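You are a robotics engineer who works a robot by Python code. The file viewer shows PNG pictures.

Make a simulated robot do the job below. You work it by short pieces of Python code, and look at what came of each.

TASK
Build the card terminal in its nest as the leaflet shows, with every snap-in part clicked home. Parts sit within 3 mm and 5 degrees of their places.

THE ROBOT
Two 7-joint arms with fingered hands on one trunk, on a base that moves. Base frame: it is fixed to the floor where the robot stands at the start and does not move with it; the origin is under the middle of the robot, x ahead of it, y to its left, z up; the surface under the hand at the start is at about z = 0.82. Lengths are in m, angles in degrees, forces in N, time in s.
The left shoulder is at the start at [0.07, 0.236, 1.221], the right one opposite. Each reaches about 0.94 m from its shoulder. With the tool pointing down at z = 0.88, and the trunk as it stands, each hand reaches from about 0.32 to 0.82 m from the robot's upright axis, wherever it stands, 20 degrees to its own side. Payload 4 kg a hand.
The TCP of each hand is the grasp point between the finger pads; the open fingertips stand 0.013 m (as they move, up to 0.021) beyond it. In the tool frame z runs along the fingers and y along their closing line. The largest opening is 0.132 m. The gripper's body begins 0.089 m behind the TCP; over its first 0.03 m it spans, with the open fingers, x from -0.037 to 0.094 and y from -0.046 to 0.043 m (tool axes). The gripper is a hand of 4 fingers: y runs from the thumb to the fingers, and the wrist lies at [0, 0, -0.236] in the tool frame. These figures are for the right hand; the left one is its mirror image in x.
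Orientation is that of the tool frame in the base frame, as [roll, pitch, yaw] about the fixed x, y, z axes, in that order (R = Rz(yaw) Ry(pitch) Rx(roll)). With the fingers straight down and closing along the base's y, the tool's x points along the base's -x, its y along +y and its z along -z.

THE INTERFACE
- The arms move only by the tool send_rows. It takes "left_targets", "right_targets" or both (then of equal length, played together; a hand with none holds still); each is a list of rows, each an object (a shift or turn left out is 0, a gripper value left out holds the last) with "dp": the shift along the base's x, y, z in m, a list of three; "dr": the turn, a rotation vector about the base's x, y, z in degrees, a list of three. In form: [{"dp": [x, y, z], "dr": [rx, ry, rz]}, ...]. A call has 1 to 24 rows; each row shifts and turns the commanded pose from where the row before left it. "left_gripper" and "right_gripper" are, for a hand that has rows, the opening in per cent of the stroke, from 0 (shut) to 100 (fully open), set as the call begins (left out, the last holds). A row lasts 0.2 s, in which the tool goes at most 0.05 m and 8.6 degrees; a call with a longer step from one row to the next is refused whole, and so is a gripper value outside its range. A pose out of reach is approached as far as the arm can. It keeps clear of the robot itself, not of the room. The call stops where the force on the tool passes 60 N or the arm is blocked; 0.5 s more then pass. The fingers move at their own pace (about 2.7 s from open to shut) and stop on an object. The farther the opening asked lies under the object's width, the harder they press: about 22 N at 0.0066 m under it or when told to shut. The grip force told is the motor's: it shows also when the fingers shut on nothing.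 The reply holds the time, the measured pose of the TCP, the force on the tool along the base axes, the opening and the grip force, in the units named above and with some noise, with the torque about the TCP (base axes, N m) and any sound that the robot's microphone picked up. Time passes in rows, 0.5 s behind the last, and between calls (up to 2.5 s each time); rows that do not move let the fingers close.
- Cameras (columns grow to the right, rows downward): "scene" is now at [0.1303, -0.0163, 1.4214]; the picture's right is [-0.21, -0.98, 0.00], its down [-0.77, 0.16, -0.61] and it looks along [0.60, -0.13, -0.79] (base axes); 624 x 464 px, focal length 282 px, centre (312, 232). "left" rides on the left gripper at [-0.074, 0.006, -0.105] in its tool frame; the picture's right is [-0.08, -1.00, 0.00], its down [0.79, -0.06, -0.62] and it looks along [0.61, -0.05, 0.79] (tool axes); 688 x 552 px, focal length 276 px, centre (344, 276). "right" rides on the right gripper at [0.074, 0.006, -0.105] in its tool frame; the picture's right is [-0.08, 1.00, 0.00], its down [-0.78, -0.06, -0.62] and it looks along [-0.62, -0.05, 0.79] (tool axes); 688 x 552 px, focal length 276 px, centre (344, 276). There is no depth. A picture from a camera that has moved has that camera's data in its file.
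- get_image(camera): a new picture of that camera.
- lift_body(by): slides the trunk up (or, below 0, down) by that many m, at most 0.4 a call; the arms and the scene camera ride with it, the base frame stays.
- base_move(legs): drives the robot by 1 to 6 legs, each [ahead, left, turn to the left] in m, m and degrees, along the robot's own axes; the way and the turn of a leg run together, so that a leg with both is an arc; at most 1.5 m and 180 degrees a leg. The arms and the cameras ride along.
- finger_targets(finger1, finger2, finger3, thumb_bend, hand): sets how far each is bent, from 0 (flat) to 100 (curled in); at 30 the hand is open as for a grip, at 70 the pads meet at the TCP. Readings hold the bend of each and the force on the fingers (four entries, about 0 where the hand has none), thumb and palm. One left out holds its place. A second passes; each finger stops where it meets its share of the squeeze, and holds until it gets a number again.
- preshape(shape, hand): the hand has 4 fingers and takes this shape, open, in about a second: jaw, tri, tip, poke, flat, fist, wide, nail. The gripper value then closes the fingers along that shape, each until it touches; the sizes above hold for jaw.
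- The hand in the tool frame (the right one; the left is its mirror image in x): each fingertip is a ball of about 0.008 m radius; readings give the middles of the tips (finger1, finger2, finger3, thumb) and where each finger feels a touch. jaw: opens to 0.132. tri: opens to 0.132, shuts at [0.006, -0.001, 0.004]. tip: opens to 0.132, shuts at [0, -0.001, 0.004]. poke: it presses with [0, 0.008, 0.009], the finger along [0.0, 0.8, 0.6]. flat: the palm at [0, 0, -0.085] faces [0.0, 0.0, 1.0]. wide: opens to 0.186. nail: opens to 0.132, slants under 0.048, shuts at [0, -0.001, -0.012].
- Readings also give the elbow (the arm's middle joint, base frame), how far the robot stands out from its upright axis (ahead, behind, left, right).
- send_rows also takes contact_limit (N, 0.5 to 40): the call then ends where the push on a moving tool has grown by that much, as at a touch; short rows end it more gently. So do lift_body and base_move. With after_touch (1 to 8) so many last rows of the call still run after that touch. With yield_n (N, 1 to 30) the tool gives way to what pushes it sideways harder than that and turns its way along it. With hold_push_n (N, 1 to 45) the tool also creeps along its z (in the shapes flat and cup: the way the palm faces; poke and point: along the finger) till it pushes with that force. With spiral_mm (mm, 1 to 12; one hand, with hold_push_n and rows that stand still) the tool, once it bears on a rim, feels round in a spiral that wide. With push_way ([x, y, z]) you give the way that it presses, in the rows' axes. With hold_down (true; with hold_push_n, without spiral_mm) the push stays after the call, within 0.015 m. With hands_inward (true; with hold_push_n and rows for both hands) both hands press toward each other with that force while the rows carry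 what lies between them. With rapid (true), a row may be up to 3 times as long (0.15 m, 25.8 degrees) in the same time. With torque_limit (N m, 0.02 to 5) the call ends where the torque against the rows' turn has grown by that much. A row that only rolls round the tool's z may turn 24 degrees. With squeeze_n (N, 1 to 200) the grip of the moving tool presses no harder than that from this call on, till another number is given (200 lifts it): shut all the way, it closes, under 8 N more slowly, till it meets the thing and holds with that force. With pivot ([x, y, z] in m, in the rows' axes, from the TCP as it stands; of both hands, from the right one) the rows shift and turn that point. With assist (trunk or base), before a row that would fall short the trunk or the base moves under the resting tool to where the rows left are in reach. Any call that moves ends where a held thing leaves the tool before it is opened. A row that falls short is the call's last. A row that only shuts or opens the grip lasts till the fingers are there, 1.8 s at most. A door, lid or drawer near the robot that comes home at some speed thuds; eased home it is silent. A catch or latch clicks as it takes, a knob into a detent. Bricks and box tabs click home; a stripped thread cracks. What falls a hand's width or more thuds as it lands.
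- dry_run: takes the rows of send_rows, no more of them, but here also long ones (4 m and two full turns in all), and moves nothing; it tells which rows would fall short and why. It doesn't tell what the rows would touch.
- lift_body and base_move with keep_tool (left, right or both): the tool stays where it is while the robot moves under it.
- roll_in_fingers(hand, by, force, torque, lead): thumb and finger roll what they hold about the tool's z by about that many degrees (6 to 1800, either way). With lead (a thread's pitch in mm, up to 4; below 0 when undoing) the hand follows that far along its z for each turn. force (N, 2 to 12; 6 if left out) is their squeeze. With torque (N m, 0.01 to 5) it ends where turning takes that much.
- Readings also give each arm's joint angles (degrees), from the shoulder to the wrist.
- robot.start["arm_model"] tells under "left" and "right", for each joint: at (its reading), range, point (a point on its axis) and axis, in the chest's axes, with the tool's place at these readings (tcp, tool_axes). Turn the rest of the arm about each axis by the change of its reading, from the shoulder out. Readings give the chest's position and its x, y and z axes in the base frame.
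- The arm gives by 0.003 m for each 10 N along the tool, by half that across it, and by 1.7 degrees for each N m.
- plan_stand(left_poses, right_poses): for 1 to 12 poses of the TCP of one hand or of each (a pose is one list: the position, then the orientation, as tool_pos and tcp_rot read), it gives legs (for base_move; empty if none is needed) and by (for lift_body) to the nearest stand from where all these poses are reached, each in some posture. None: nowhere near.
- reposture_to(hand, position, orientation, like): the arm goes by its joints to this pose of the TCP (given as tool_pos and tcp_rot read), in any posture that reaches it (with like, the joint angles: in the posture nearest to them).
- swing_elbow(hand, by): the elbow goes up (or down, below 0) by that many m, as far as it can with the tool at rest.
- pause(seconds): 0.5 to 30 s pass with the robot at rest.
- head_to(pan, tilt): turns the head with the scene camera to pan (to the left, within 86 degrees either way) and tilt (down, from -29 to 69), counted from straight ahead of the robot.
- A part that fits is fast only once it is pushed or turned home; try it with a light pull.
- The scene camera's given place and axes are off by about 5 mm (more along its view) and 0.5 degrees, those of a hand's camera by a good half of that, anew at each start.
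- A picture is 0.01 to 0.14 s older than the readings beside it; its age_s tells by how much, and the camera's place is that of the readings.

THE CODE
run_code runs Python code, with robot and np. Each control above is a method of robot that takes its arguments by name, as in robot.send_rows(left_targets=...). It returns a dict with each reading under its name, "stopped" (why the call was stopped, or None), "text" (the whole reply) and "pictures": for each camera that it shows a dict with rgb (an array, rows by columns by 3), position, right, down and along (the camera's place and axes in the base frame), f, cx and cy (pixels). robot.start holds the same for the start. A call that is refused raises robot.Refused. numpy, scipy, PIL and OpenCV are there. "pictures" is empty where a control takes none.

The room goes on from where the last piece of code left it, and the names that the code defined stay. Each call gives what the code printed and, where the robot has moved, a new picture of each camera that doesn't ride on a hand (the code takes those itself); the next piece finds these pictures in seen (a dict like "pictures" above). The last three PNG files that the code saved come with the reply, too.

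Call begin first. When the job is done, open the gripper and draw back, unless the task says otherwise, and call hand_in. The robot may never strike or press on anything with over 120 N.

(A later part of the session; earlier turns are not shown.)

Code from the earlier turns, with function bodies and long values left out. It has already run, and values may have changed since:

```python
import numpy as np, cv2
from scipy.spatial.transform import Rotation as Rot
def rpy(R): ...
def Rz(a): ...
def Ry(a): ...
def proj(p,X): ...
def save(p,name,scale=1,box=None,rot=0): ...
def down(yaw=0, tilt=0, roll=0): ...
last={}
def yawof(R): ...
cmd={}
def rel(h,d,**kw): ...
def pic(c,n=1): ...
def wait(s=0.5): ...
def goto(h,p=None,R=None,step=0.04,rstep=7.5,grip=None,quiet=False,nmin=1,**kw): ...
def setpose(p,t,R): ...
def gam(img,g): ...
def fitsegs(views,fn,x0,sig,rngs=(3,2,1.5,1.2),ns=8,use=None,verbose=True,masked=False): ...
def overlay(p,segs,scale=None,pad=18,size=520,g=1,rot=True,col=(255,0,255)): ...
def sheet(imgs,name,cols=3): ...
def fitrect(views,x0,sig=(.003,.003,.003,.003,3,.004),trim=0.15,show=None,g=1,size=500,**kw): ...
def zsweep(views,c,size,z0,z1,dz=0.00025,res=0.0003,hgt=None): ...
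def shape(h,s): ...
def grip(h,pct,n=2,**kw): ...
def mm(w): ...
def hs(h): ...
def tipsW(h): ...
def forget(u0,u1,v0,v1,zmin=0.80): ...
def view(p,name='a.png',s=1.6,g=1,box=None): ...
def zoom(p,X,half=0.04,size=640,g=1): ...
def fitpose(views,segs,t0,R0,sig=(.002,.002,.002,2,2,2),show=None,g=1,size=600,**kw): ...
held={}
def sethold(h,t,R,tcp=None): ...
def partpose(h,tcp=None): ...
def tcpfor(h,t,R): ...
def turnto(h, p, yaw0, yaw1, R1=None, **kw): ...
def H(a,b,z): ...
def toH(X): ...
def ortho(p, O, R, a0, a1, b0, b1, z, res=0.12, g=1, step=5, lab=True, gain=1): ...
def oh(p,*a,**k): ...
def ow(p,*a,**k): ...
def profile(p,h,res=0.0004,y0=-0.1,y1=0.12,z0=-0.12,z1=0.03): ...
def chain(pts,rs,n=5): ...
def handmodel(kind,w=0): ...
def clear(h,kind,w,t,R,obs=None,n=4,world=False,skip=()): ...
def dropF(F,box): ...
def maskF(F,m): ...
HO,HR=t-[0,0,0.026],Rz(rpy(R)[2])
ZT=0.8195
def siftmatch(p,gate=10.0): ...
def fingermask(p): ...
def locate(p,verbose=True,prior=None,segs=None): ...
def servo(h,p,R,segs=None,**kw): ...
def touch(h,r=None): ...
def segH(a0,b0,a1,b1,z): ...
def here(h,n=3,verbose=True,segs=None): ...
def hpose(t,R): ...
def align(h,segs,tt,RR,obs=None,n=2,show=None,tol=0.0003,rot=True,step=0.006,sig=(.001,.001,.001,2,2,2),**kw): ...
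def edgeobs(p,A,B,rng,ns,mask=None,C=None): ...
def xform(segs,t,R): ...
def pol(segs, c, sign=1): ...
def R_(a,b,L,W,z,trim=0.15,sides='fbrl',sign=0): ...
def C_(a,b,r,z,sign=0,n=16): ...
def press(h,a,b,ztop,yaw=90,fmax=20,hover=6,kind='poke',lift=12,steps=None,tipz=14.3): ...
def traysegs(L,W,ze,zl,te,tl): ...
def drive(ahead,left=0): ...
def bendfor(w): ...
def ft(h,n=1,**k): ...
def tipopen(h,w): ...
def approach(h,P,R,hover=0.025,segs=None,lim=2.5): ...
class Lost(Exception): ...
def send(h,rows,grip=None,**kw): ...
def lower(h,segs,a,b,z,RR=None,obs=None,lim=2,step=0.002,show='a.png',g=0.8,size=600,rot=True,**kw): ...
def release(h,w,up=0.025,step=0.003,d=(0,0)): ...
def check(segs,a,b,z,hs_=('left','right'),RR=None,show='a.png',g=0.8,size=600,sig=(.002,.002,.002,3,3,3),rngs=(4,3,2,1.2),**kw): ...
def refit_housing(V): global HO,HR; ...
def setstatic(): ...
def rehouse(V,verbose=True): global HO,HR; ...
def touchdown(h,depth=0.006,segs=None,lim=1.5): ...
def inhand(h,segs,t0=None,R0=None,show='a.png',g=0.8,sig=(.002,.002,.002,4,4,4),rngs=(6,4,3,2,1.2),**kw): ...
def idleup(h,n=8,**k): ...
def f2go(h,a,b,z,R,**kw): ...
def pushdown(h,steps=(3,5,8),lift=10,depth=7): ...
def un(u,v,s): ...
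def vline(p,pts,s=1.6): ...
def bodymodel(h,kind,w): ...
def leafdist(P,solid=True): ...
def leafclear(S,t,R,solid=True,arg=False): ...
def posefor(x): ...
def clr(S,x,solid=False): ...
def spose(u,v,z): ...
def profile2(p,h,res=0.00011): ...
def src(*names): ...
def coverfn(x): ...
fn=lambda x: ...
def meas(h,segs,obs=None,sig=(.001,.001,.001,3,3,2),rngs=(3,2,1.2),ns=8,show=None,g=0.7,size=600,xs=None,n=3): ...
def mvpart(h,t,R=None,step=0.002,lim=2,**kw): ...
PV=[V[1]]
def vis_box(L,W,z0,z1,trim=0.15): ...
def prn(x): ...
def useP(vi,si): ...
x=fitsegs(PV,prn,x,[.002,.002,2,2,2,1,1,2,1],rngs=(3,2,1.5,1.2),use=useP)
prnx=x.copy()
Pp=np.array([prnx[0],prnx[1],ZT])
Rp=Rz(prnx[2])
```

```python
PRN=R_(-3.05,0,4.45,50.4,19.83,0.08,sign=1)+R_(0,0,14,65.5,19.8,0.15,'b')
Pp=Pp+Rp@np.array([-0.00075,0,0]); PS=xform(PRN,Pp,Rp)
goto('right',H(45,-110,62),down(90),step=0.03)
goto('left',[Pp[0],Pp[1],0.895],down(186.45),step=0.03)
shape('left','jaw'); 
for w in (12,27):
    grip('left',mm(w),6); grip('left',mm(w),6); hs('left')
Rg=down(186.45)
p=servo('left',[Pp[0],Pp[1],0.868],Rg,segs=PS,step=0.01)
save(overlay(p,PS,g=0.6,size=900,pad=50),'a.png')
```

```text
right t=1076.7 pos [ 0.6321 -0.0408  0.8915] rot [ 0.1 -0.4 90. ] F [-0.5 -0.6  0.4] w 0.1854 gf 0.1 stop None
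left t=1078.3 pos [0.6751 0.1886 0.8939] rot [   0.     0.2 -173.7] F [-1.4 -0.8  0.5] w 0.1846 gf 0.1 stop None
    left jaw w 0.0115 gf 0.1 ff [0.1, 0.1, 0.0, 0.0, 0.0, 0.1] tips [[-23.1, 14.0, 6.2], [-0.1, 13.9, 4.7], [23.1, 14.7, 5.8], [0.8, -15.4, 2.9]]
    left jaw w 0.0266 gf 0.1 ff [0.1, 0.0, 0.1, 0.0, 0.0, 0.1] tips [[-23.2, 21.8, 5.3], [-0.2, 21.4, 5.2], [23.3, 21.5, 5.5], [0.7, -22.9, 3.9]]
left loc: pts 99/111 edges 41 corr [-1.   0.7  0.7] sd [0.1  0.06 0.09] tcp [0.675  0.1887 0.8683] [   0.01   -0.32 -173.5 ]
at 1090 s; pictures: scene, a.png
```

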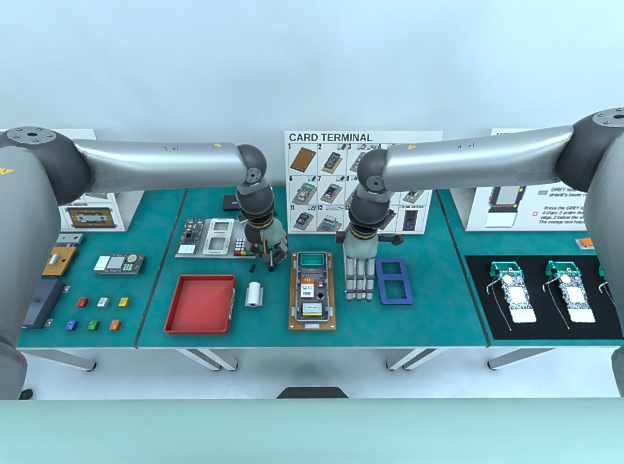

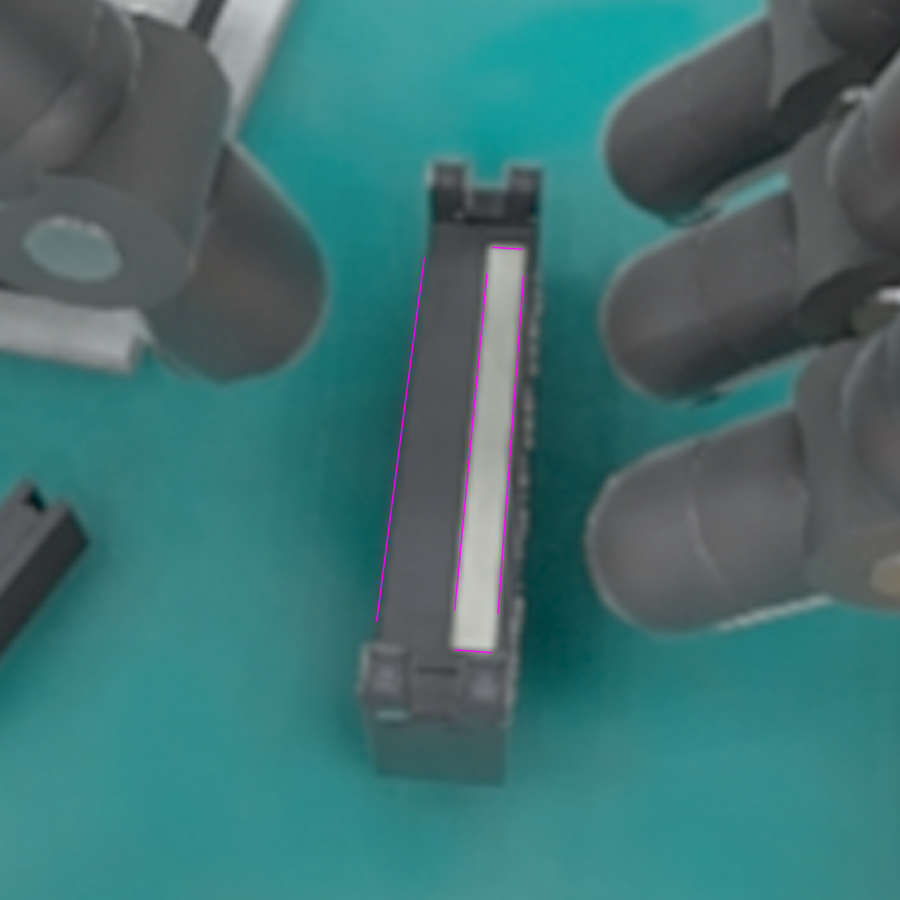

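```python
P=np.array([Pp[0],Pp[1],0.8445])
r=goto('left',P+[0,0,0.004],Rg,step=0.003,contact_limit=1.5,quiet=True); p=here('left',3,segs=PS)
for i in range(3):
    if not r['ok']: break
    r=goto('left',P,Rg,step=0.001,contact_limit=1.5,quiet=True); p=here('left',3,segs=PS)
    e=(p['true'][0]-P)*1e3
    if abs(e[2])<0.3 and abs(e[1])<0.5: break
print(e)
if r['ok']:
    sethold('left',Pp,Rp)
    r=grip('left',0,5,squeeze_n=5); hs('left'); touch('left',r)
    V,t,Rk=meas('left',PRN,rngs=(4,3,2,1.2),sig=(.001,.001,.0005,2,4,2)); print(held['left'][0]*1e3)
    r=rel('left',[0,0,0.003],step=0.001,quiet=True); r=wait(2); hs('left'); touch('left',r)
    V,t,Rk=meas('left',PRN,rngs=(4,3,2,1.2),sig=(.001,.001,.0005,2,4,2)); print(held['left'][0]*1e3)
    save(overlay(V[0],xform(PRN,t,Rk),g=0.6,size=900,pad=50),'a.png')
```

```text
left loc: pts 51/61 edges 52 corr [ 0.1  0.2 -0.3] sd [0.12 0.06 0.13] tcp [0.6739 0.1886 0.8487] [   0.01    0.22 -173.42]
left loc: pts 48/59 edges 54 corr [-0.8  1.6  0.1] sd [0.11 0.06 0.11] tcp [0.6753 0.1875 0.8442] [   0.01    0.22 -173.43]
left loc: pts 55/65 edges 39 corr [-0.6 -0.1  0.6] sd [0.11 0.06 0.1 ] tcp [0.6752 0.189  0.8446] [   0.01   -0.29 -173.82]
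left loc: pts 47/59 edges 42 corr [-0.4  0.8 -0.3] sd [0.11 0.06 0.12] tcp [0.6746 0.1889 0.8443] [   0.09    0.11 -173.5 ]
[-0.2061  0.485  -0.1542]
    left jaw w 0.0098 gf 4.8 ff [1.7, 1.4, 1.7, 0.1, 4.7, 0.1] tips [[-23.0, 12.1, 6.4], [-0.3, 12.1, 5.8], [22.5, 11.3, 5.7], [-0.2, -15.9, 3.1]]
    ['left_mean force: [0.18, -0.27, 0.24]', 'left_touch: [[-0.0226, 0.006, 0.0057], [-0.0004, 0.0049, 0.0053], [0.0231, 0.005, 0.0066], [-0.0003, -0.0093, 0.0058]]']
   part H [ 86.46 120.86 -10.8 ] rpy [-0.55  2.7  98.04] | slip [ 0.49  1.21 -0.91] [-2.6 -0.9  1.5] | tcp [ 85.8 120.1  15. ] ff [1.7, 1.4, 1.7, 0.0, 4.8, 0.0]
[ 0.7222 -0.6811 25.7602]
    left jaw w 0.0097 gf 5.2 ff [1.6, 1.5, 1.8, 0.0, 4.7, 0.1] tips [[-23.0, 12.1, 6.4], [-0.3, 12.1, 5.8], [22.5, 11.3, 5.7], [-0.2, -15.9, 3.1]]
    ['left_mean force: [0.05, 0.03, -0.36]', 'left_touch: [[-0.0231, 0.006, 0.0063], [-0.0002, 0.0054, 0.0047], [0.0223, 0.0048, 0.0058], [0.0, -0.0089, 0.0048]]']
   part H [ 86.96 120.68  -8.48] rpy [-0.35  3.43 97.44] | slip [ 0.4  -0.07 -0.57] [-0.8  0.1 -0.6] | tcp [ 85.9 120.   17.9] ff [2.1, 1.1, 2.0, 0.1, 5.1, 0.0]
[ 1.1089 -0.5663 26.3277]
at 1103 s; pictures: scene, a.png
```

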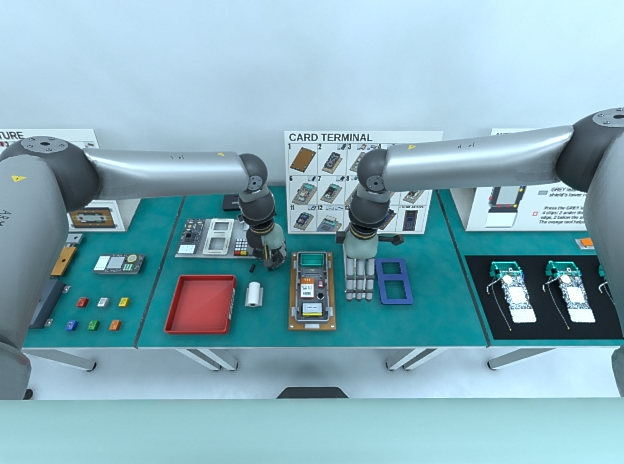

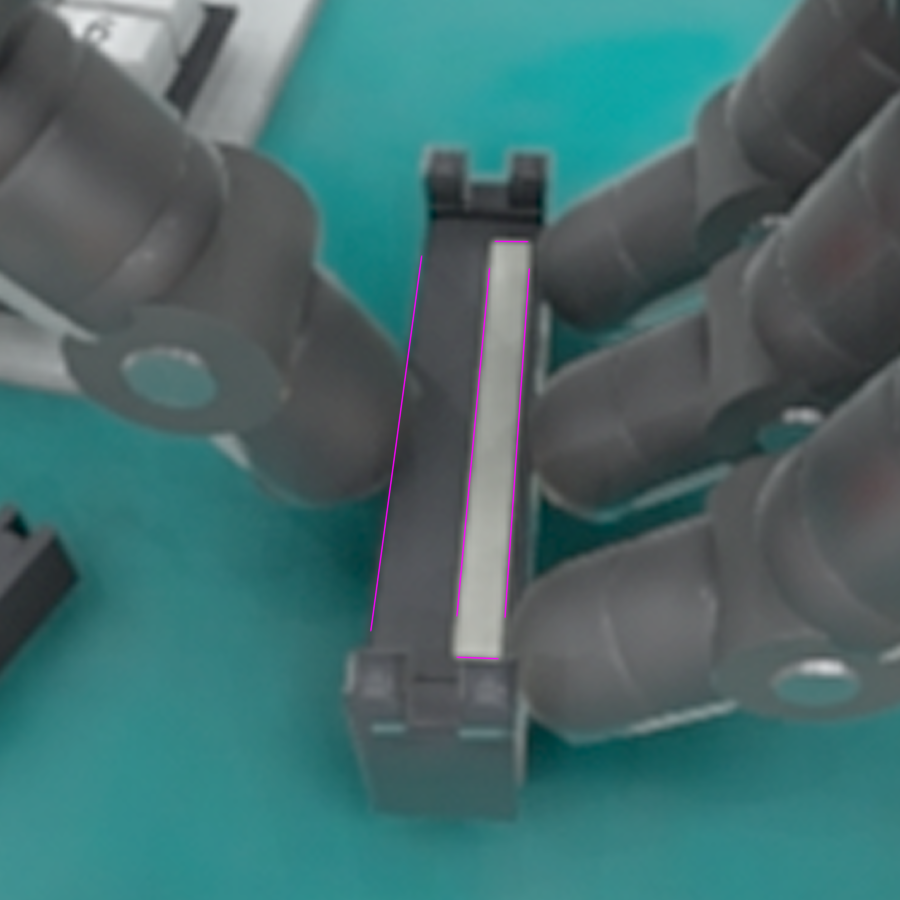

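```python
def creep(h,secs=4,n=4):
    a=pic(h,n); r=wait(secs); b=pic(h,n); touch(h,r); return a,b
def prnsegs(end):
    s=list(PRN)
    for e in end:
        b=e*0.03275
        s+=[(np.array([-0.005,b,0]),np.array([0.005,b,0])),(np.array([0.007,b,0.002]),np.array([0.007,b,0.018])),(np.array([-0.007,b,0.002]),np.array([-0.007,b,0.018]))]
    return s
PRL=prnsegs([1])
pa=V[0]
r=wait(5); touch('left',r); hs('left')
V,t,Rk=meas('left',PRL,rngs=(3,2,1.2),sig=(.001,.001,.001,2,4,2)); print(held['left'][0]*1e3)
pb=V[0]
c=proj(pb,t+[0,0,0.015]).astype(int); box=(slice(c[1]-90,c[1]+110),slice(c[0]-60,c[0]+60))
A=cv2.resize(gam(pa['rgb'],0.6)[box][::-1,::-1],None,fx=4,fy=4,interpolation=cv2.INTER_CUBIC);B=cv2.resize(gam(pb['rgb'],0.6)[box][::-1,::-1],None,fx=4,fy=4,interpolation=cv2.INTER_CUBIC)
sheet([overlay(pb,xform(PRL,t,Rk),g=0.6,size=800,pad=30),np.clip(128+3*(A.astype(int)-B),0,255).astype(np.uint8)],'a.png')
```

```text
['left_mean force: [-0.01, -0.01, -0.38]', 'left_touch: [[-0.0228, 0.0055, 0.0049], [-0.0003, 0.0046, 0.0051], [0.023, 0.0046, 0.0045], [0.0002, -0.0087, 0.0054]]']
    left jaw w 0.0104 gf 5.2 ff [1.9, 0.7, 2.1, 0.0, 4.8, 0.0] tips [[-23.0, 12.4, 4.4], [-0.4, 12.1, 5.4], [23.0, 11.3, 4.5], [-0.2, -15.9, 3.1]]
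   part H [ 86.09 120.77  -7.15] rpy [-0.24  2.32 98.29] | slip [-0.87  0.06  1.33] [1.1 0.3 0.8] | tcp [ 85.9 120.1  17.8] ff [2.0, 0.7, 2.1, 0.1, 4.8, 0.1]
[ 0.2527 -0.7268 24.9968]
at 1108 s; pictures: scene, a.png
```

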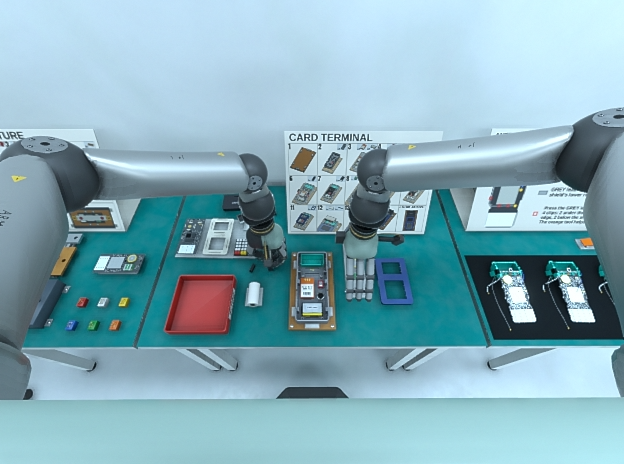

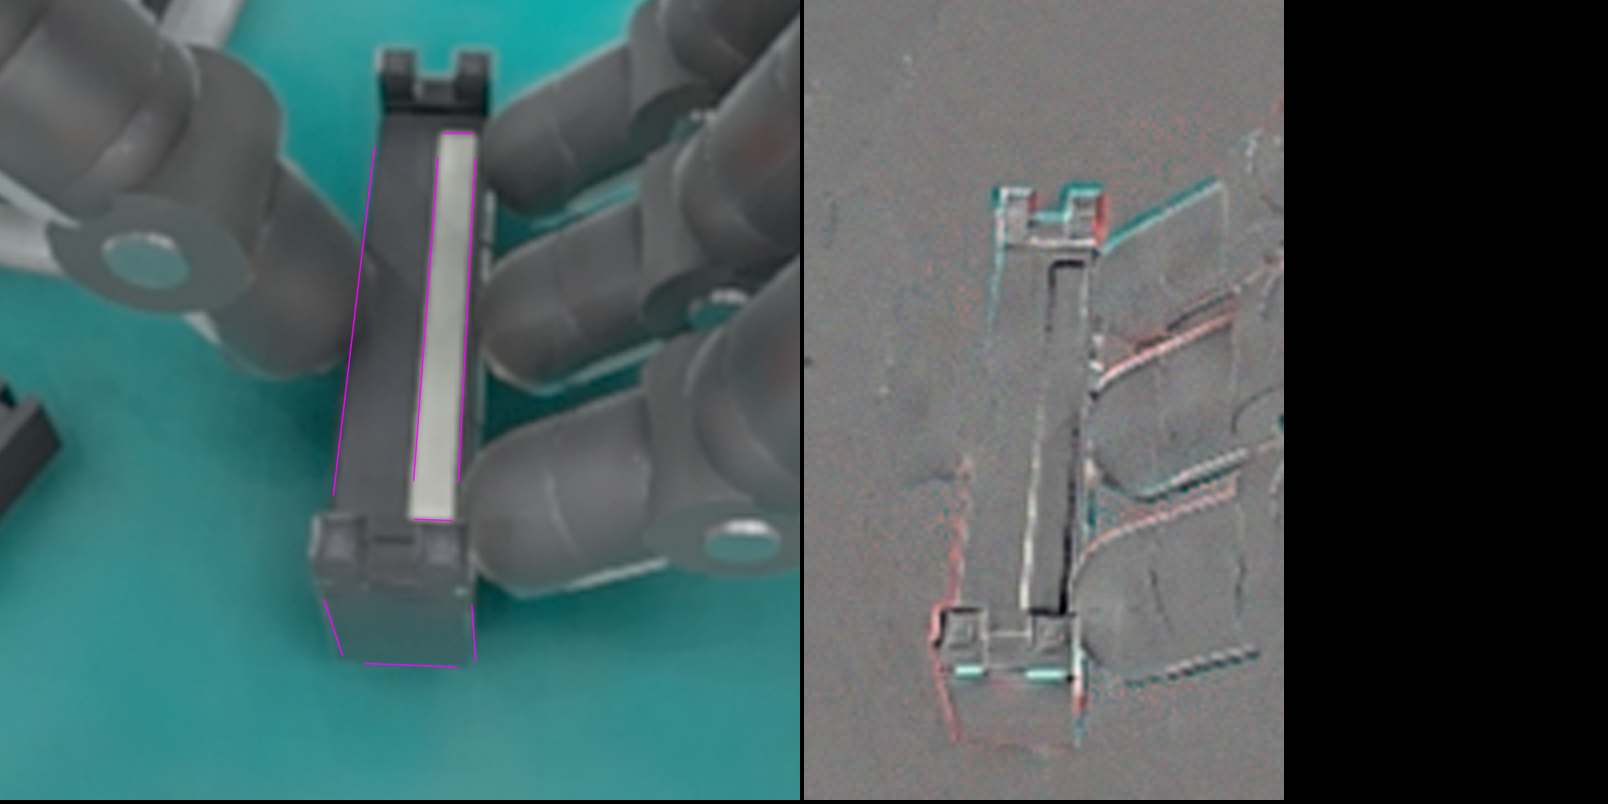

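```python
def diffimg(pa,pb,X,hw=60,hh=100,s=4,g=0.6):
    c=proj(pb,X).astype(int); box=(slice(max(0,c[1]-hh),c[1]+hh),slice(max(0,c[0]-hw),c[0]+hw))
    A,B=[cv2.resize(gam(q['rgb'],g)[box][::-1,::-1],None,fx=s,fy=s,interpolation=cv2.INTER_CUBIC) for q in (pa,pb)]
    return B,np.clip(128+3*(A.astype(int)-B),0,255).astype(np.uint8)
pa=pb
r=wait(5); touch('left',r); hs('left')
V,t,Rk=meas('left',PRL,rngs=(3,2,1.2),sig=(.001,.001,.001,2,4,2)); print(held['left'][0]*1e3)
pb=V[0]; sheet(diffimg(pa,pb,t+[0,0,0.015]),'a.png')
```

```text
['left_mean force: [-0.08, -0.1, -0.4]', 'left_touch: [[-0.0226, 0.0044, 0.0055], [-0.0002, 0.0054, 0.0045], [0.023, 0.0044, 0.0058], [0.0008, -0.0093, 0.0045]]']
    left jaw w 0.0103 gf 5.6 ff [1.9, 1.1, 1.9, 0.0, 4.8, 0.0] tips [[-23.0, 12.4, 4.4], [-0.3, 11.9, 5.0], [23.0, 11.3, 4.5], [-0.2, -15.9, 3.1]]
   part H [ 85.89 120.56  -7.02] rpy [-0.03  1.91 98.29] | slip [-0.06  0.11  0.  ] [ 0.4  0.2 -0.1] | tcp [ 85.7 119.7  18. ] ff [1.9, 1.1, 1.9, 0.1, 4.8, 0.1]
[ 0.2082 -0.8467 24.9941]
at 1114 s; pictures: scene, a.png
```

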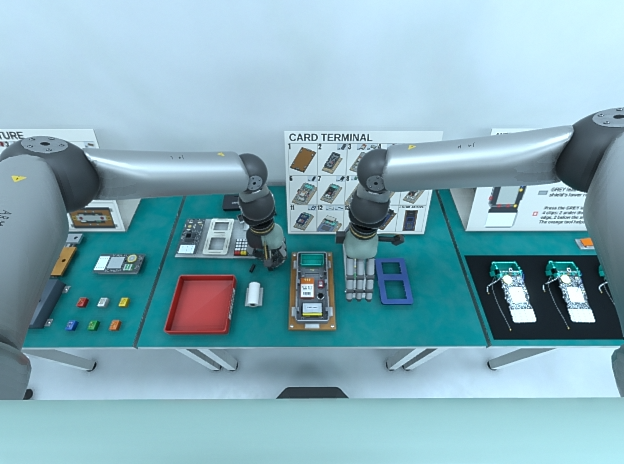

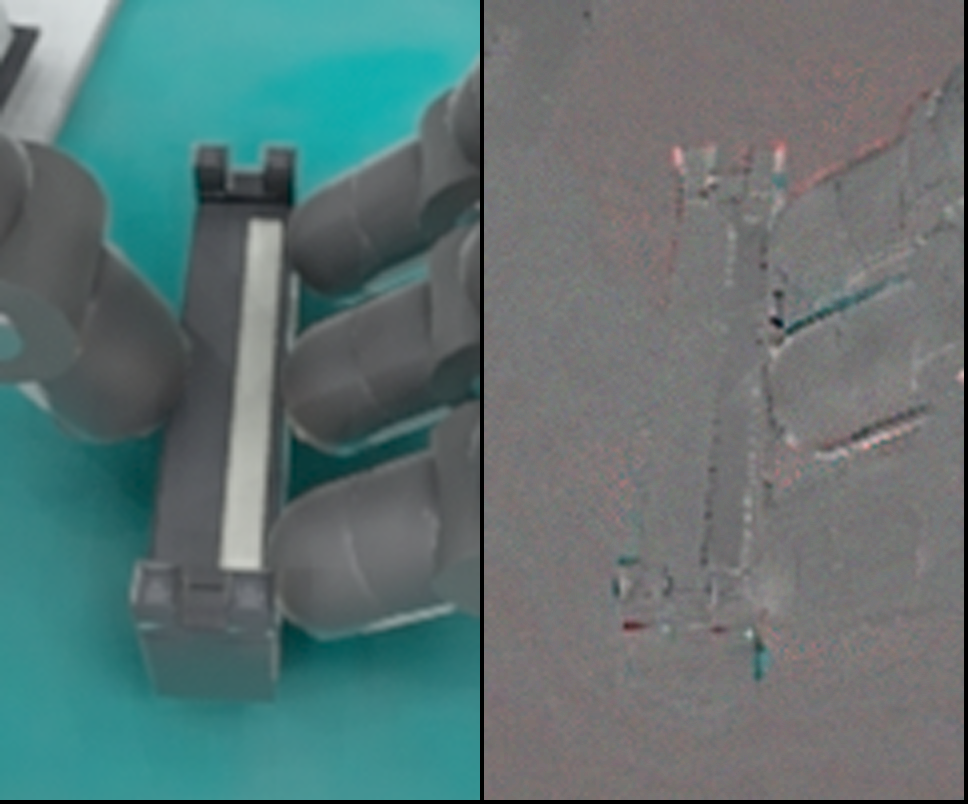

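```python
r=mvpart('left',[0.668,0.180,ZT+0.005],Rz(60),step=0.01,lim=None)
r=mvpart('left',[0.655,0.176,ZT+0.005],HR,step=0.01,lim=None); hs('left')
V,t,Rk=meas('left',PRL,rngs=(3,2,1.2),sig=(.001,.001,.001,2,4,2)); print(held['left'][0]*1e3)
if held['left'][0][2]<0.0258:
    r=mvpart('left',H(52,100,31),HR,step=0.007,lim=None); hs('left')
    r=mvpart('left',H(48.5,0,31),HR,step=0.009,lim=None); hs('left')
    V=[here('left',3),here('right',3)]; rehouse(V)
    V,t,Rk=meas('left',PRN,'right',rngs=(3,2,1.2),sig=(.001,.001,.001,1,1,1)); print(held['left'][0]*1e3)
    sheet([overlay(V[0],xform(PRL,t,Rk),g=0.6,size=800,pad=40),overlay(V[1],xform(prnsegs([-1]),t,Rk),g=0.6,size=800,pad=40)],'a.png')
```

```text
left jaw w 0.0103 gf 4.7 ff [1.9, 1.0, 1.9, 0.1, 4.7, 0.0] tips [[-23.0, 12.4, 4.4], [-0.3, 11.9, 5.0], [23.0, 11.3, 4.5], [-0.2, -15.9, 3.1]]
   part H [ 67.81 107.55  -4.58] rpy [ 0.98 -1.7  -2.06] | slip [-0.02  0.26  0.24] [ 1.  -1.7 -1.8] | tcp [ 66.2 107.6  20.1] ff [2.3, 1.3, 1.7, 0.1, 5.3, 0.1]
[-0.0551 -0.8291 24.7542]
    left jaw w 0.0112 gf 4.9 ff [2.2, 1.2, 1.9, 0.1, 5.1, 0.1] tips [[-23.0, 12.4, 4.4], [0.4, 12.2, 6.8], [23.1, 12.3, 5.9], [-0.2, -15.9, 3.1]]
    left jaw w 0.0097 gf 4.9 ff [2.0, 0.6, 2.1, 0.0, 4.7, 0.0] tips [[-23.0, 12.4, 4.4], [-0.1, 12.7, 5.1], [22.7, 10.7, 5.9], [0.4, -16.3, 3.8]]
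left loc: pts 144/181 edges 67 corr [-0.1 -0.2 -0.1] sd [0.09 0.05 0.07] tcp [0.6368 0.0694 0.8858] [-0.08  0.96 90.21]
right loc: pts 92/133 edges 98 corr [ 0.2 -0.1 -0.4] sd [0.11 0.07 0.08] tcp [ 0.6328 -0.0416  0.8908] [ 0.04 -0.35 90.01]
pose [0.5888 0.0692 0.8293] [ 0.   0.  -0.2] moved [0.29 0.18 0.  ] [ 0.    0.   -0.12]
   part H [47.64  0.4  31.  ] rpy [0.48 5.71 1.54] | slip [-1.26  0.23 -0.54] [0.4 5.7 1.4] | tcp [48.   0.5 56.3] ff [2.0, 0.6, 2.1, 0.0, 4.6, 0.1]
[-0.3023  0.4342 25.2861]
at 1133 s; pictures: scene, a.png
```

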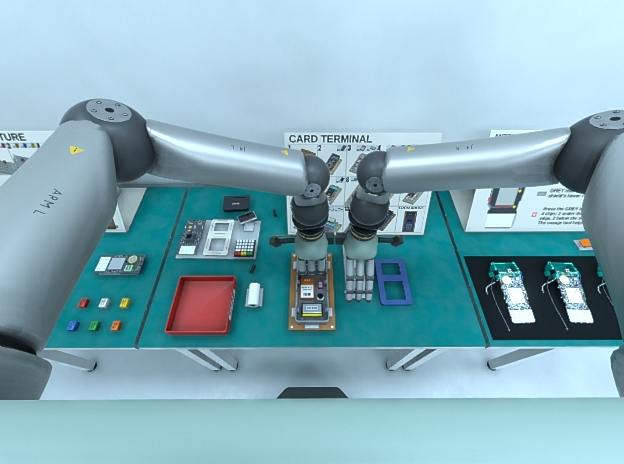

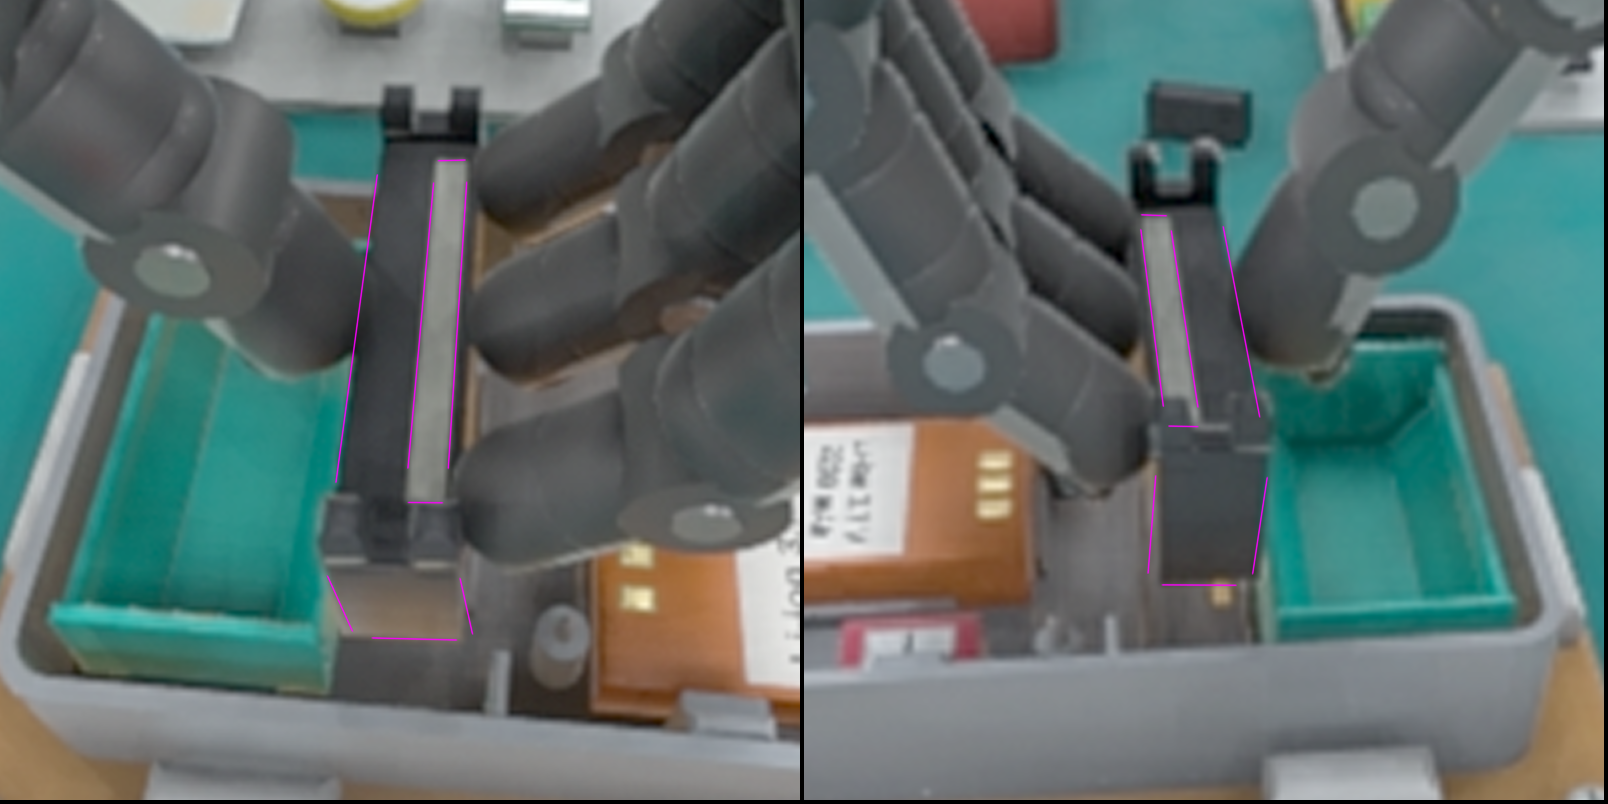

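```python
code='''
def meas(h,segs,obs=None,sig=(.001,.001,.001,3,3,2),rngs=(3,2,1.2),ns=8,show=None,g=0.7,size=600,xs=None,n=3,use=None,pad=25):
    V=[here(h,n,False,xs)]+([here(obs,n,False,xs)] if obs else [])
    t0,R0=partpose(h)
    fn=lambda x:xform(segs,x[:3],Rot.from_rotvec(x[3:],degrees=True).as_matrix()@R0)
    x=fitsegs(V,fn,np.r_[t0,0,0,0],sig,verbose=False,rngs=rngs,ns=ns,use=use)
    t=x[:3];R=Rot.from_rotvec(x[3:],degrees=True).as_matrix()@R0; sethold(h,t,R)
    print('   part H',toH(t).round(2),'rpy',rpy(HR.T@R).round(2),'| slip',((t-t0)*1e3).round(2),x[3:].round(1),'| tcp',toH(cmd[h][0]).round(1),'ff',last[h+'_finger forces'])
    if show: sheet([overlay(p,[s for si,s in enumerate(fn(x)) if use is None or use(vi,si)],g=g,size=size,pad=pad) for vi,p in enumerate(V)],show)
    return V,t,R
'''
open('lib21.py','w').write(code); exec(code)
PR2=prnsegs([1,-1]); u2=lambda vi,si: si<5 or (si<8 if vi==0 else si>=8)
sethold('left',H(48.6,0.4,31),HR@Ry(2)@Rz(1.5))
V,t,Rk=meas('left',PR2,'right',use=u2,sig=(.001,.001,.001,2,4,2))
for zb,stp in ((24,0.002),(15,0.002)):
    r=mvpart('left',H(49,0,zb),HR,step=stp,lim=1.5)
    V,t,Rk=meas('left',PR2,'right',use=u2,sig=(.001,.001,.001,2,4,2),show='a.png',g=0.6,size=800,pad=40)
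    if not r['ok']: break
hs('left')
```

```text
part H [48.7   0.44 31.23] rpy [0.2  2.4  1.87] | slip [ 0.25 -0.08 -0.06] [0.1 0.3 0.4] | tcp [47.9  0.6 56.6] ff [2.1, 0.6, 2.2, 0.0, 4.5, 0.0]
   part H [50.34 -0.4  23.95] rpy [-1.81 -2.85 -0.15] | slip [ 0.95 -0.55  0.3 ] [-1.8 -2.8 -0.1] | tcp [47.5  0.5 48.9] ff [2.1, 0.6, 2.4, 0.1, 5.1, 0.0]
   part H [49.58  0.12 16.11] rpy [-0.32 -1.12  0.78] | slip [ 0.27 -0.02  0.24] [-0.5 -0.9  0.5] | tcp [47.6  0.2 41. ] ff [2.2, 0.8, 2.3, 0.1, 5.3, 0.0]
    left jaw w 0.0109 gf 4.7 ff [2.2, 0.8, 2.3, 0.1, 5.3, 0.0] tips [[-23.1, 12.5, 5.3], [-0.1, 12.7, 5.1], [22.8, 10.8, 4.6], [0.0, -16.0, 2.8]]
at 1138 s; pictures: scene, a.png
```

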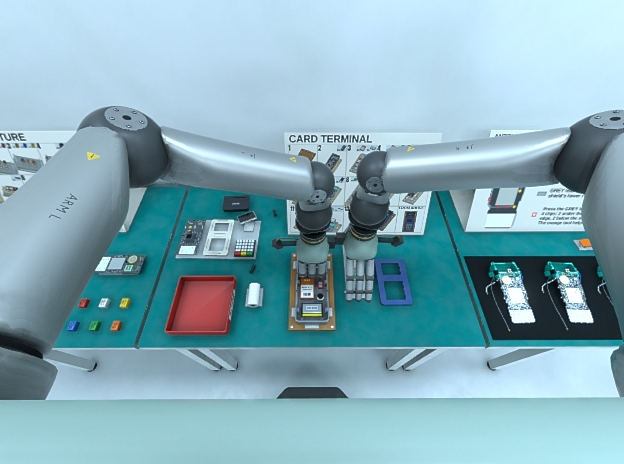

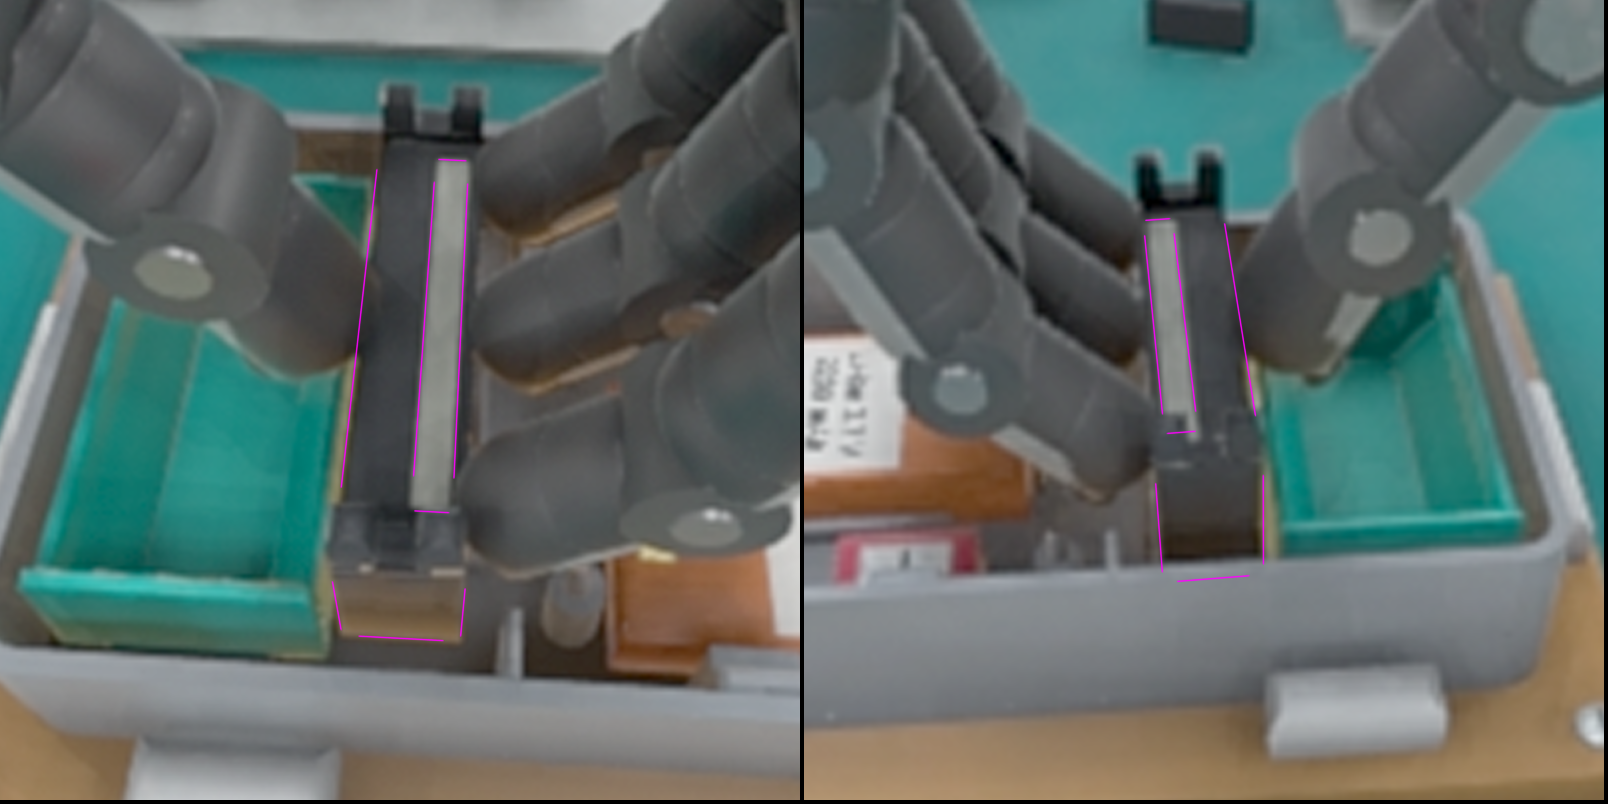

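```python
PR3=list(PRN)
for e in (1,-1):
    b=e*0.03275; PR3+=[(np.array([0.007,b,0.010]),np.array([0.007,b,0.019])),(np.array([-0.007,b,0.010]),np.array([-0.007,b,0.019]))]
u3=lambda vi,si: si<5 or (si<7 if vi==0 else si>=7)
for zb,stp in ((10,0.002),(8,0.001),(5.0,0.0006)):
    r=mvpart('left',H(49,0,zb),HR,step=stp,lim=1.2)
    V,t,Rk=meas('left',PR3,'right',use=u3,sig=(.0007,.0007,.0007,1,1.5,1),show='a.png',g=0.6,size=800,pad=40)
    if not r['ok']: break
hs('left'); touch('left',wait(0.5))
```

```text
part H [49.34 -0.86  9.57] rpy [ 0.58 -1.06 -1.18] | slip [ 0.58 -0.04 -0.18] [ 0.8 -1.2 -0.9] | tcp [47.4 -0.8 34.7] ff [2.4, 0.6, 2.4, 0.1, 5.2, 0.0]
   part H [51.26 -0.32  8.08] rpy [ 0.11 -5.2  -0.34] | slip [ 1.79 -0.06  0.31] [-0.1 -5.2 -0.2] | tcp [48.  -0.1 32.9] ff [2.5, 0.6, 2.4, 0.0, 5.4, 0.0]
   >> stopped in row 4 (left hand): the force on the tool changed by as much as was asked; the commanded pose now lies on the row's line, as far along as the tool got
    ['left_touch: [[-0.0225, 0.0049, 0.0045], [0.0008, 0.004, 0.0067], [0.0223, 0.0054, 0.006], [0.0002, -0.0099, 0.0063]]']
   part H [48.51  0.14  7.46] rpy [ 0.29  3.61 -0.01] | slip [-1.99  0.22  0.01] [ 0.2  5.7 -0. ] | tcp [48.6  0.2 32.4] ff [2.2, 0.5, 2.3, 0.0, 6.2, 0.1]
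    left jaw w 0.0109 gf 4.8 ff [2.2, 0.5, 2.3, 0.0, 6.2, 0.1] tips [[-23.1, 12.5, 5.3], [-0.4, 12.6, 6.4], [22.8, 10.8, 4.6], [0.0, -16.0, 2.8]]
    ['left_mean force: [0.28, -0.53, 0.72]', 'left_touch: [[-0.023, 0.0054, 0.0051], [-0.0001, 0.0046, 0.0061], [0.0237, 0.0048, 0.0058], [0.0006, -0.0098, 0.0057]]']
at 1145 s; pictures: scene, a.png
```

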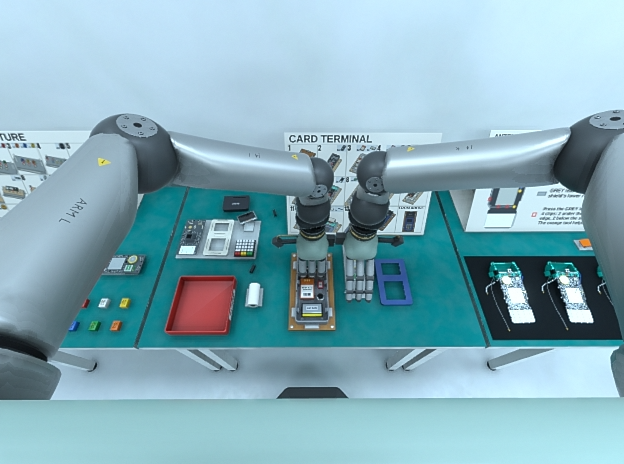

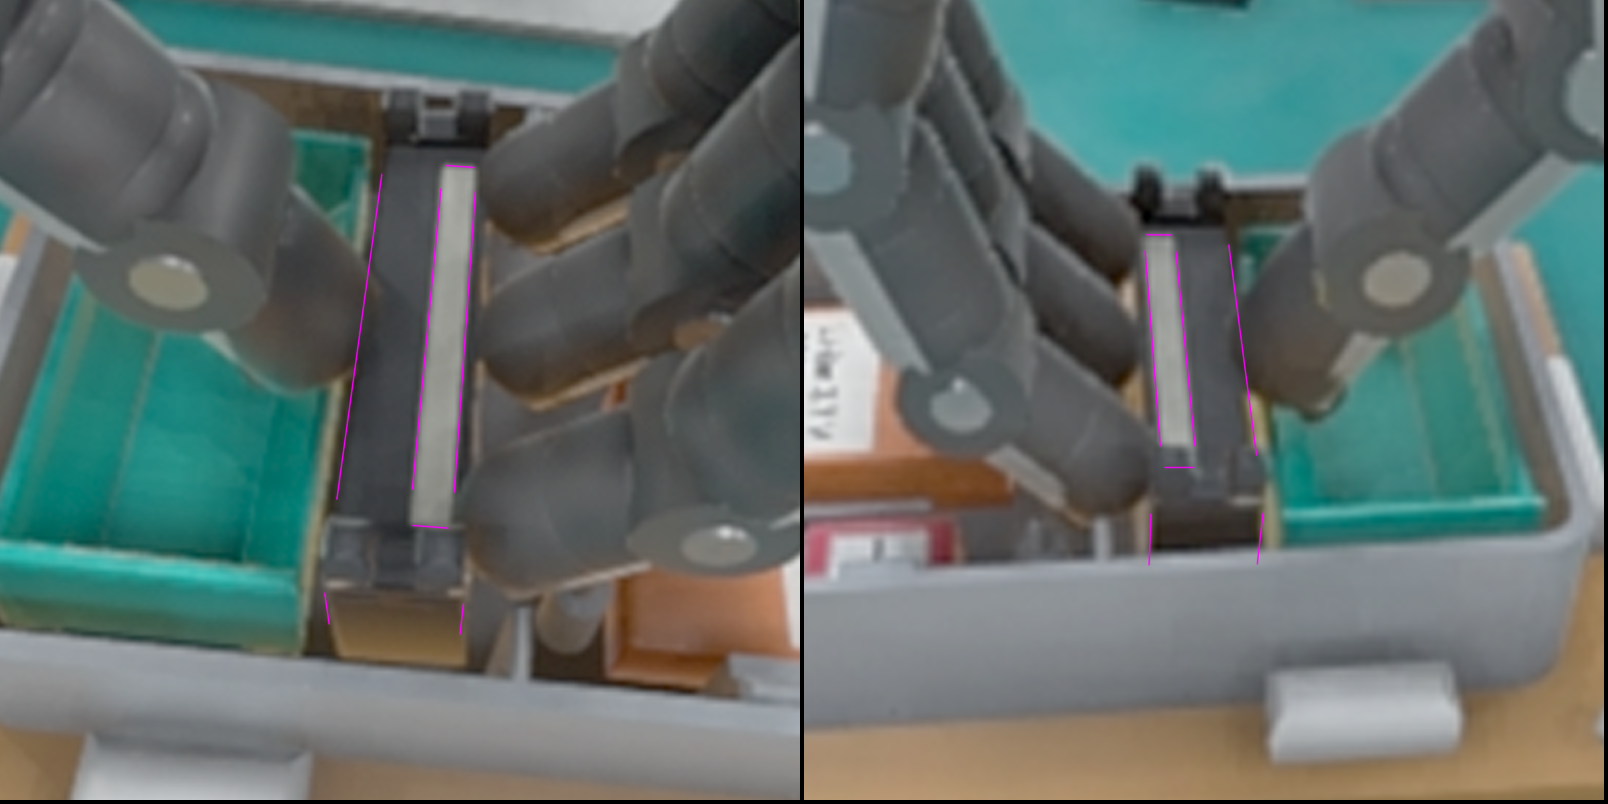

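```python
print(yawof(cmd['left'][1]), toH(cmd['left'][0]+cmd['left'][1]@np.array(last['left_fingertips'][3])))
def endview(q,b,a0=36,a1=64,z0=2,z1=40,res=0.06,g=0.5):
    # picture of the plane b=const: rows = z, columns = a (descending)
    O=H(0,b,0); Rr=HR@np.array([[0,1,0],[0,0,1],[1,0,0]])
    return ortho(q,O,Rr,z0,z1,a0,a1,0,res=res,g=g,step=2)
V=[here('left',6,False),here('right',6,False)]
sheet([endview(V[0],32.9),endview(V[1],-32.6)],'a.png')
```

```text
[ 5.6649 -0.2956 88.941 ] [64.2159 -0.0518 28.0307]
at 1146 s; pictures: scene, a.png
```

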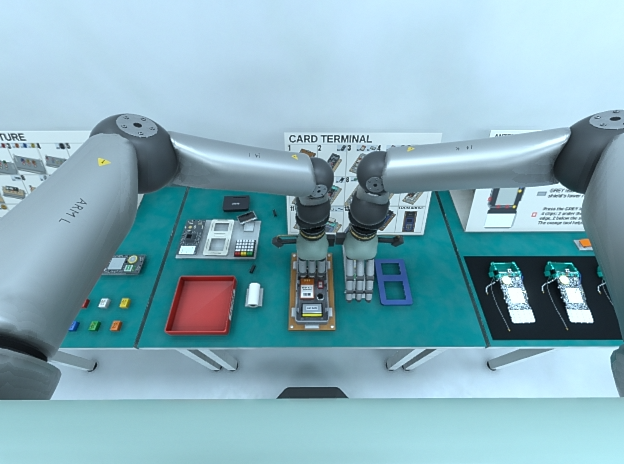

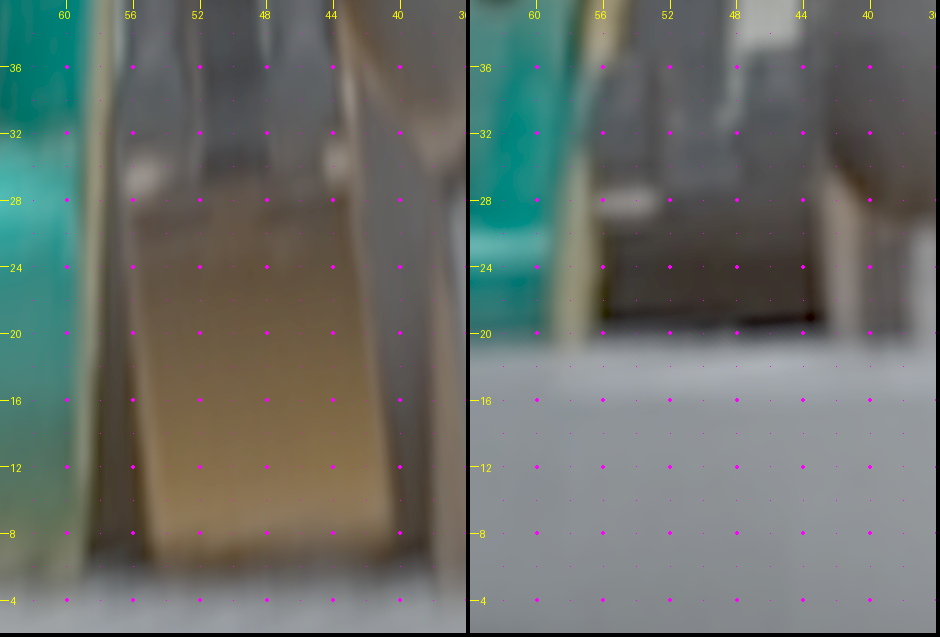

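```python
sethold('left',H(47.6,0.15,7.4),HR@Ry(5.8))
r=mvpart('left',H(47.6,0.15,9),HR@Ry(5.8),step=0.001,lim=None)
r=mvpart('left',H(49,0,8.3),HR,step=0.001,lim=2)
V,t,Rk=meas('left',PRN[:4],'right',sig=(.0007,.0007,.0007,1,0,1),n=5)
print(yawof(cmd['left'][1]), toH(cmd['left'][0]+cmd['left'][1]@np.array(last['left_fingertips'][3])))
sheet([endview(V[0],32.75+toH(t)[1]),oh(V[0],36,64,-40,40,toH(t)[2]+19.8,res=0.07,g=0.5,step=2)],'a.png')
```

```text
part H [47.84 -0.24  8.13] rpy [0.28 0.19 0.14] | slip [ 0.13 -0.1  -0.  ] [0.5 0.  0.2] | tcp [46.2 -0.1 33.3] ff [2.4, 0.6, 2.3, 0.0, 5.1, 0.1]
[ 0.1123 -0.2067 88.9779] [62.1807 -0.2967 30.4542]
at 1149 s; pictures: scene
```

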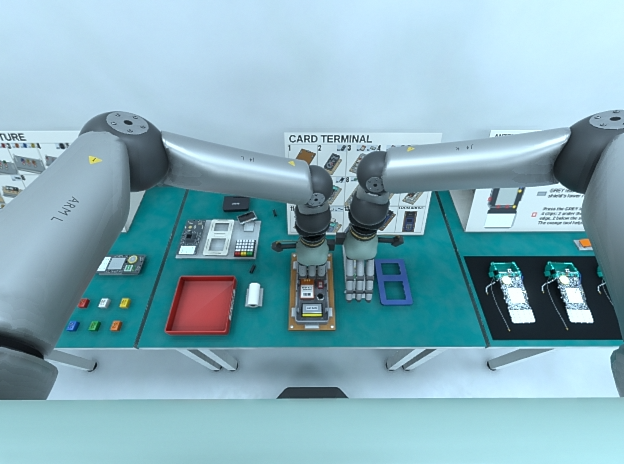

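```python
_save0=save
def save(a,name,*k,**kw):
    if not k and not kw and max(a.shape[:2])>1900:
        s=1900/max(a.shape[:2]); a=cv2.resize(a,None,fx=s,fy=s,interpolation=cv2.INTER_AREA)
    return _save0(a,name,*k,**kw)
for i in range(3):
    r=mvpart('left',H(49,0,7.8),None,step=0.0007,lim=2)
    V,t,Rk=meas('left',PRN[:4],'right',sig=(.0007,.0007,.0007,1,0,1),n=4)
    if np.hypot(*(toH(t)-[49,0,0])[:2])<0.35: break
sheet([endview(V[0],32.75+toH(t)[1]),endview(V[1],-32.75+toH(t)[1])],'a.png')
```

```text
part H [48.95 -0.01  7.22] rpy [-0.12  0.2   0.15] | slip [ 0.09 -0.08 -0.01] [-0.4  0.   0. ] | tcp [47.2  0.2 32.4] ff [2.0, 0.4, 2.0, 0.1, 4.6, 0.1]
at 1150 s; pictures: scene, a.png
```

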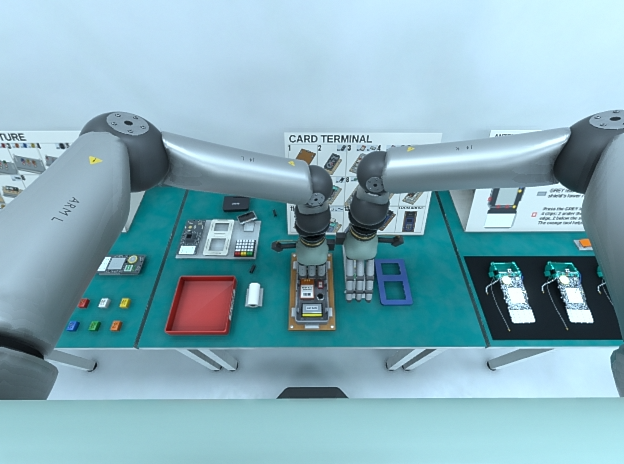

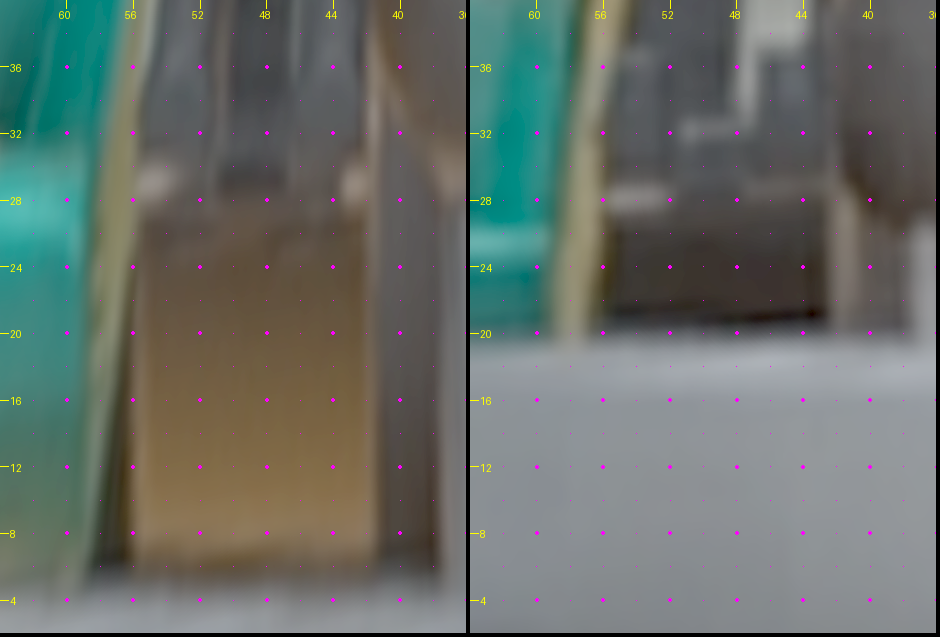

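```python
r=mvpart('left',H(49,0,4.0),None,step=0.0005,lim=1.2)
V,t,Rk=meas('left',PRN[:4],'right',sig=(.0007,.0007,.0007,1,0,1),n=4)
hs('left'); touch('left',wait(0.5)); print(toH(cmd['left'][0]+cmd['left'][1]@np.array(last['left_fingertips'][3])))
sheet([endview(V[0],32.75+toH(t)[1]),zoom(V[0],H(49,0,20),0.05,640,0.6)],'a.png')
```

```text
>> stopped in row 5 (left hand): the force on the tool changed by as much as was asked; the commanded pose now lies on the row's line, as far along as the tool got
    ['left_touch: [[-0.0224, 0.0054, 0.0056], [0.0004, 0.0053, 0.0067], [0.0229, 0.0035, 0.0066], [0.0, -0.0098, 0.0059]]']
   part H [49.71  0.01  6.33] rpy [-0.05  0.19 -0.  ] | slip [ 0.18 -0.04 -0.23] [ 0.1  0.  -0.1] | tcp [47.8  0.3 31.7] ff [2.1, 0.4, 2.0, 0.0, 5.2, 0.0]
    left jaw w 0.0095 gf 5.1 ff [2.1, 0.4, 2.0, 0.0, 5.2, 0.0] tips [[-23.7, 10.7, 5.1], [-0.4, 12.6, 6.4], [22.8, 10.8, 4.6], [0.3, -16.7, 3.7]]
    ['left_mean force: [-0.07, -0.25, 0.38]', 'left_touch: [[-0.0232, 0.0046, 0.0057], [0.0002, 0.0046, 0.0063], [0.0237, 0.0037, 0.0068], [0.0003, -0.0097, 0.0057]]']
[64.477  -0.239  27.9826]
at 1153 s; pictures: scene, a.png
```

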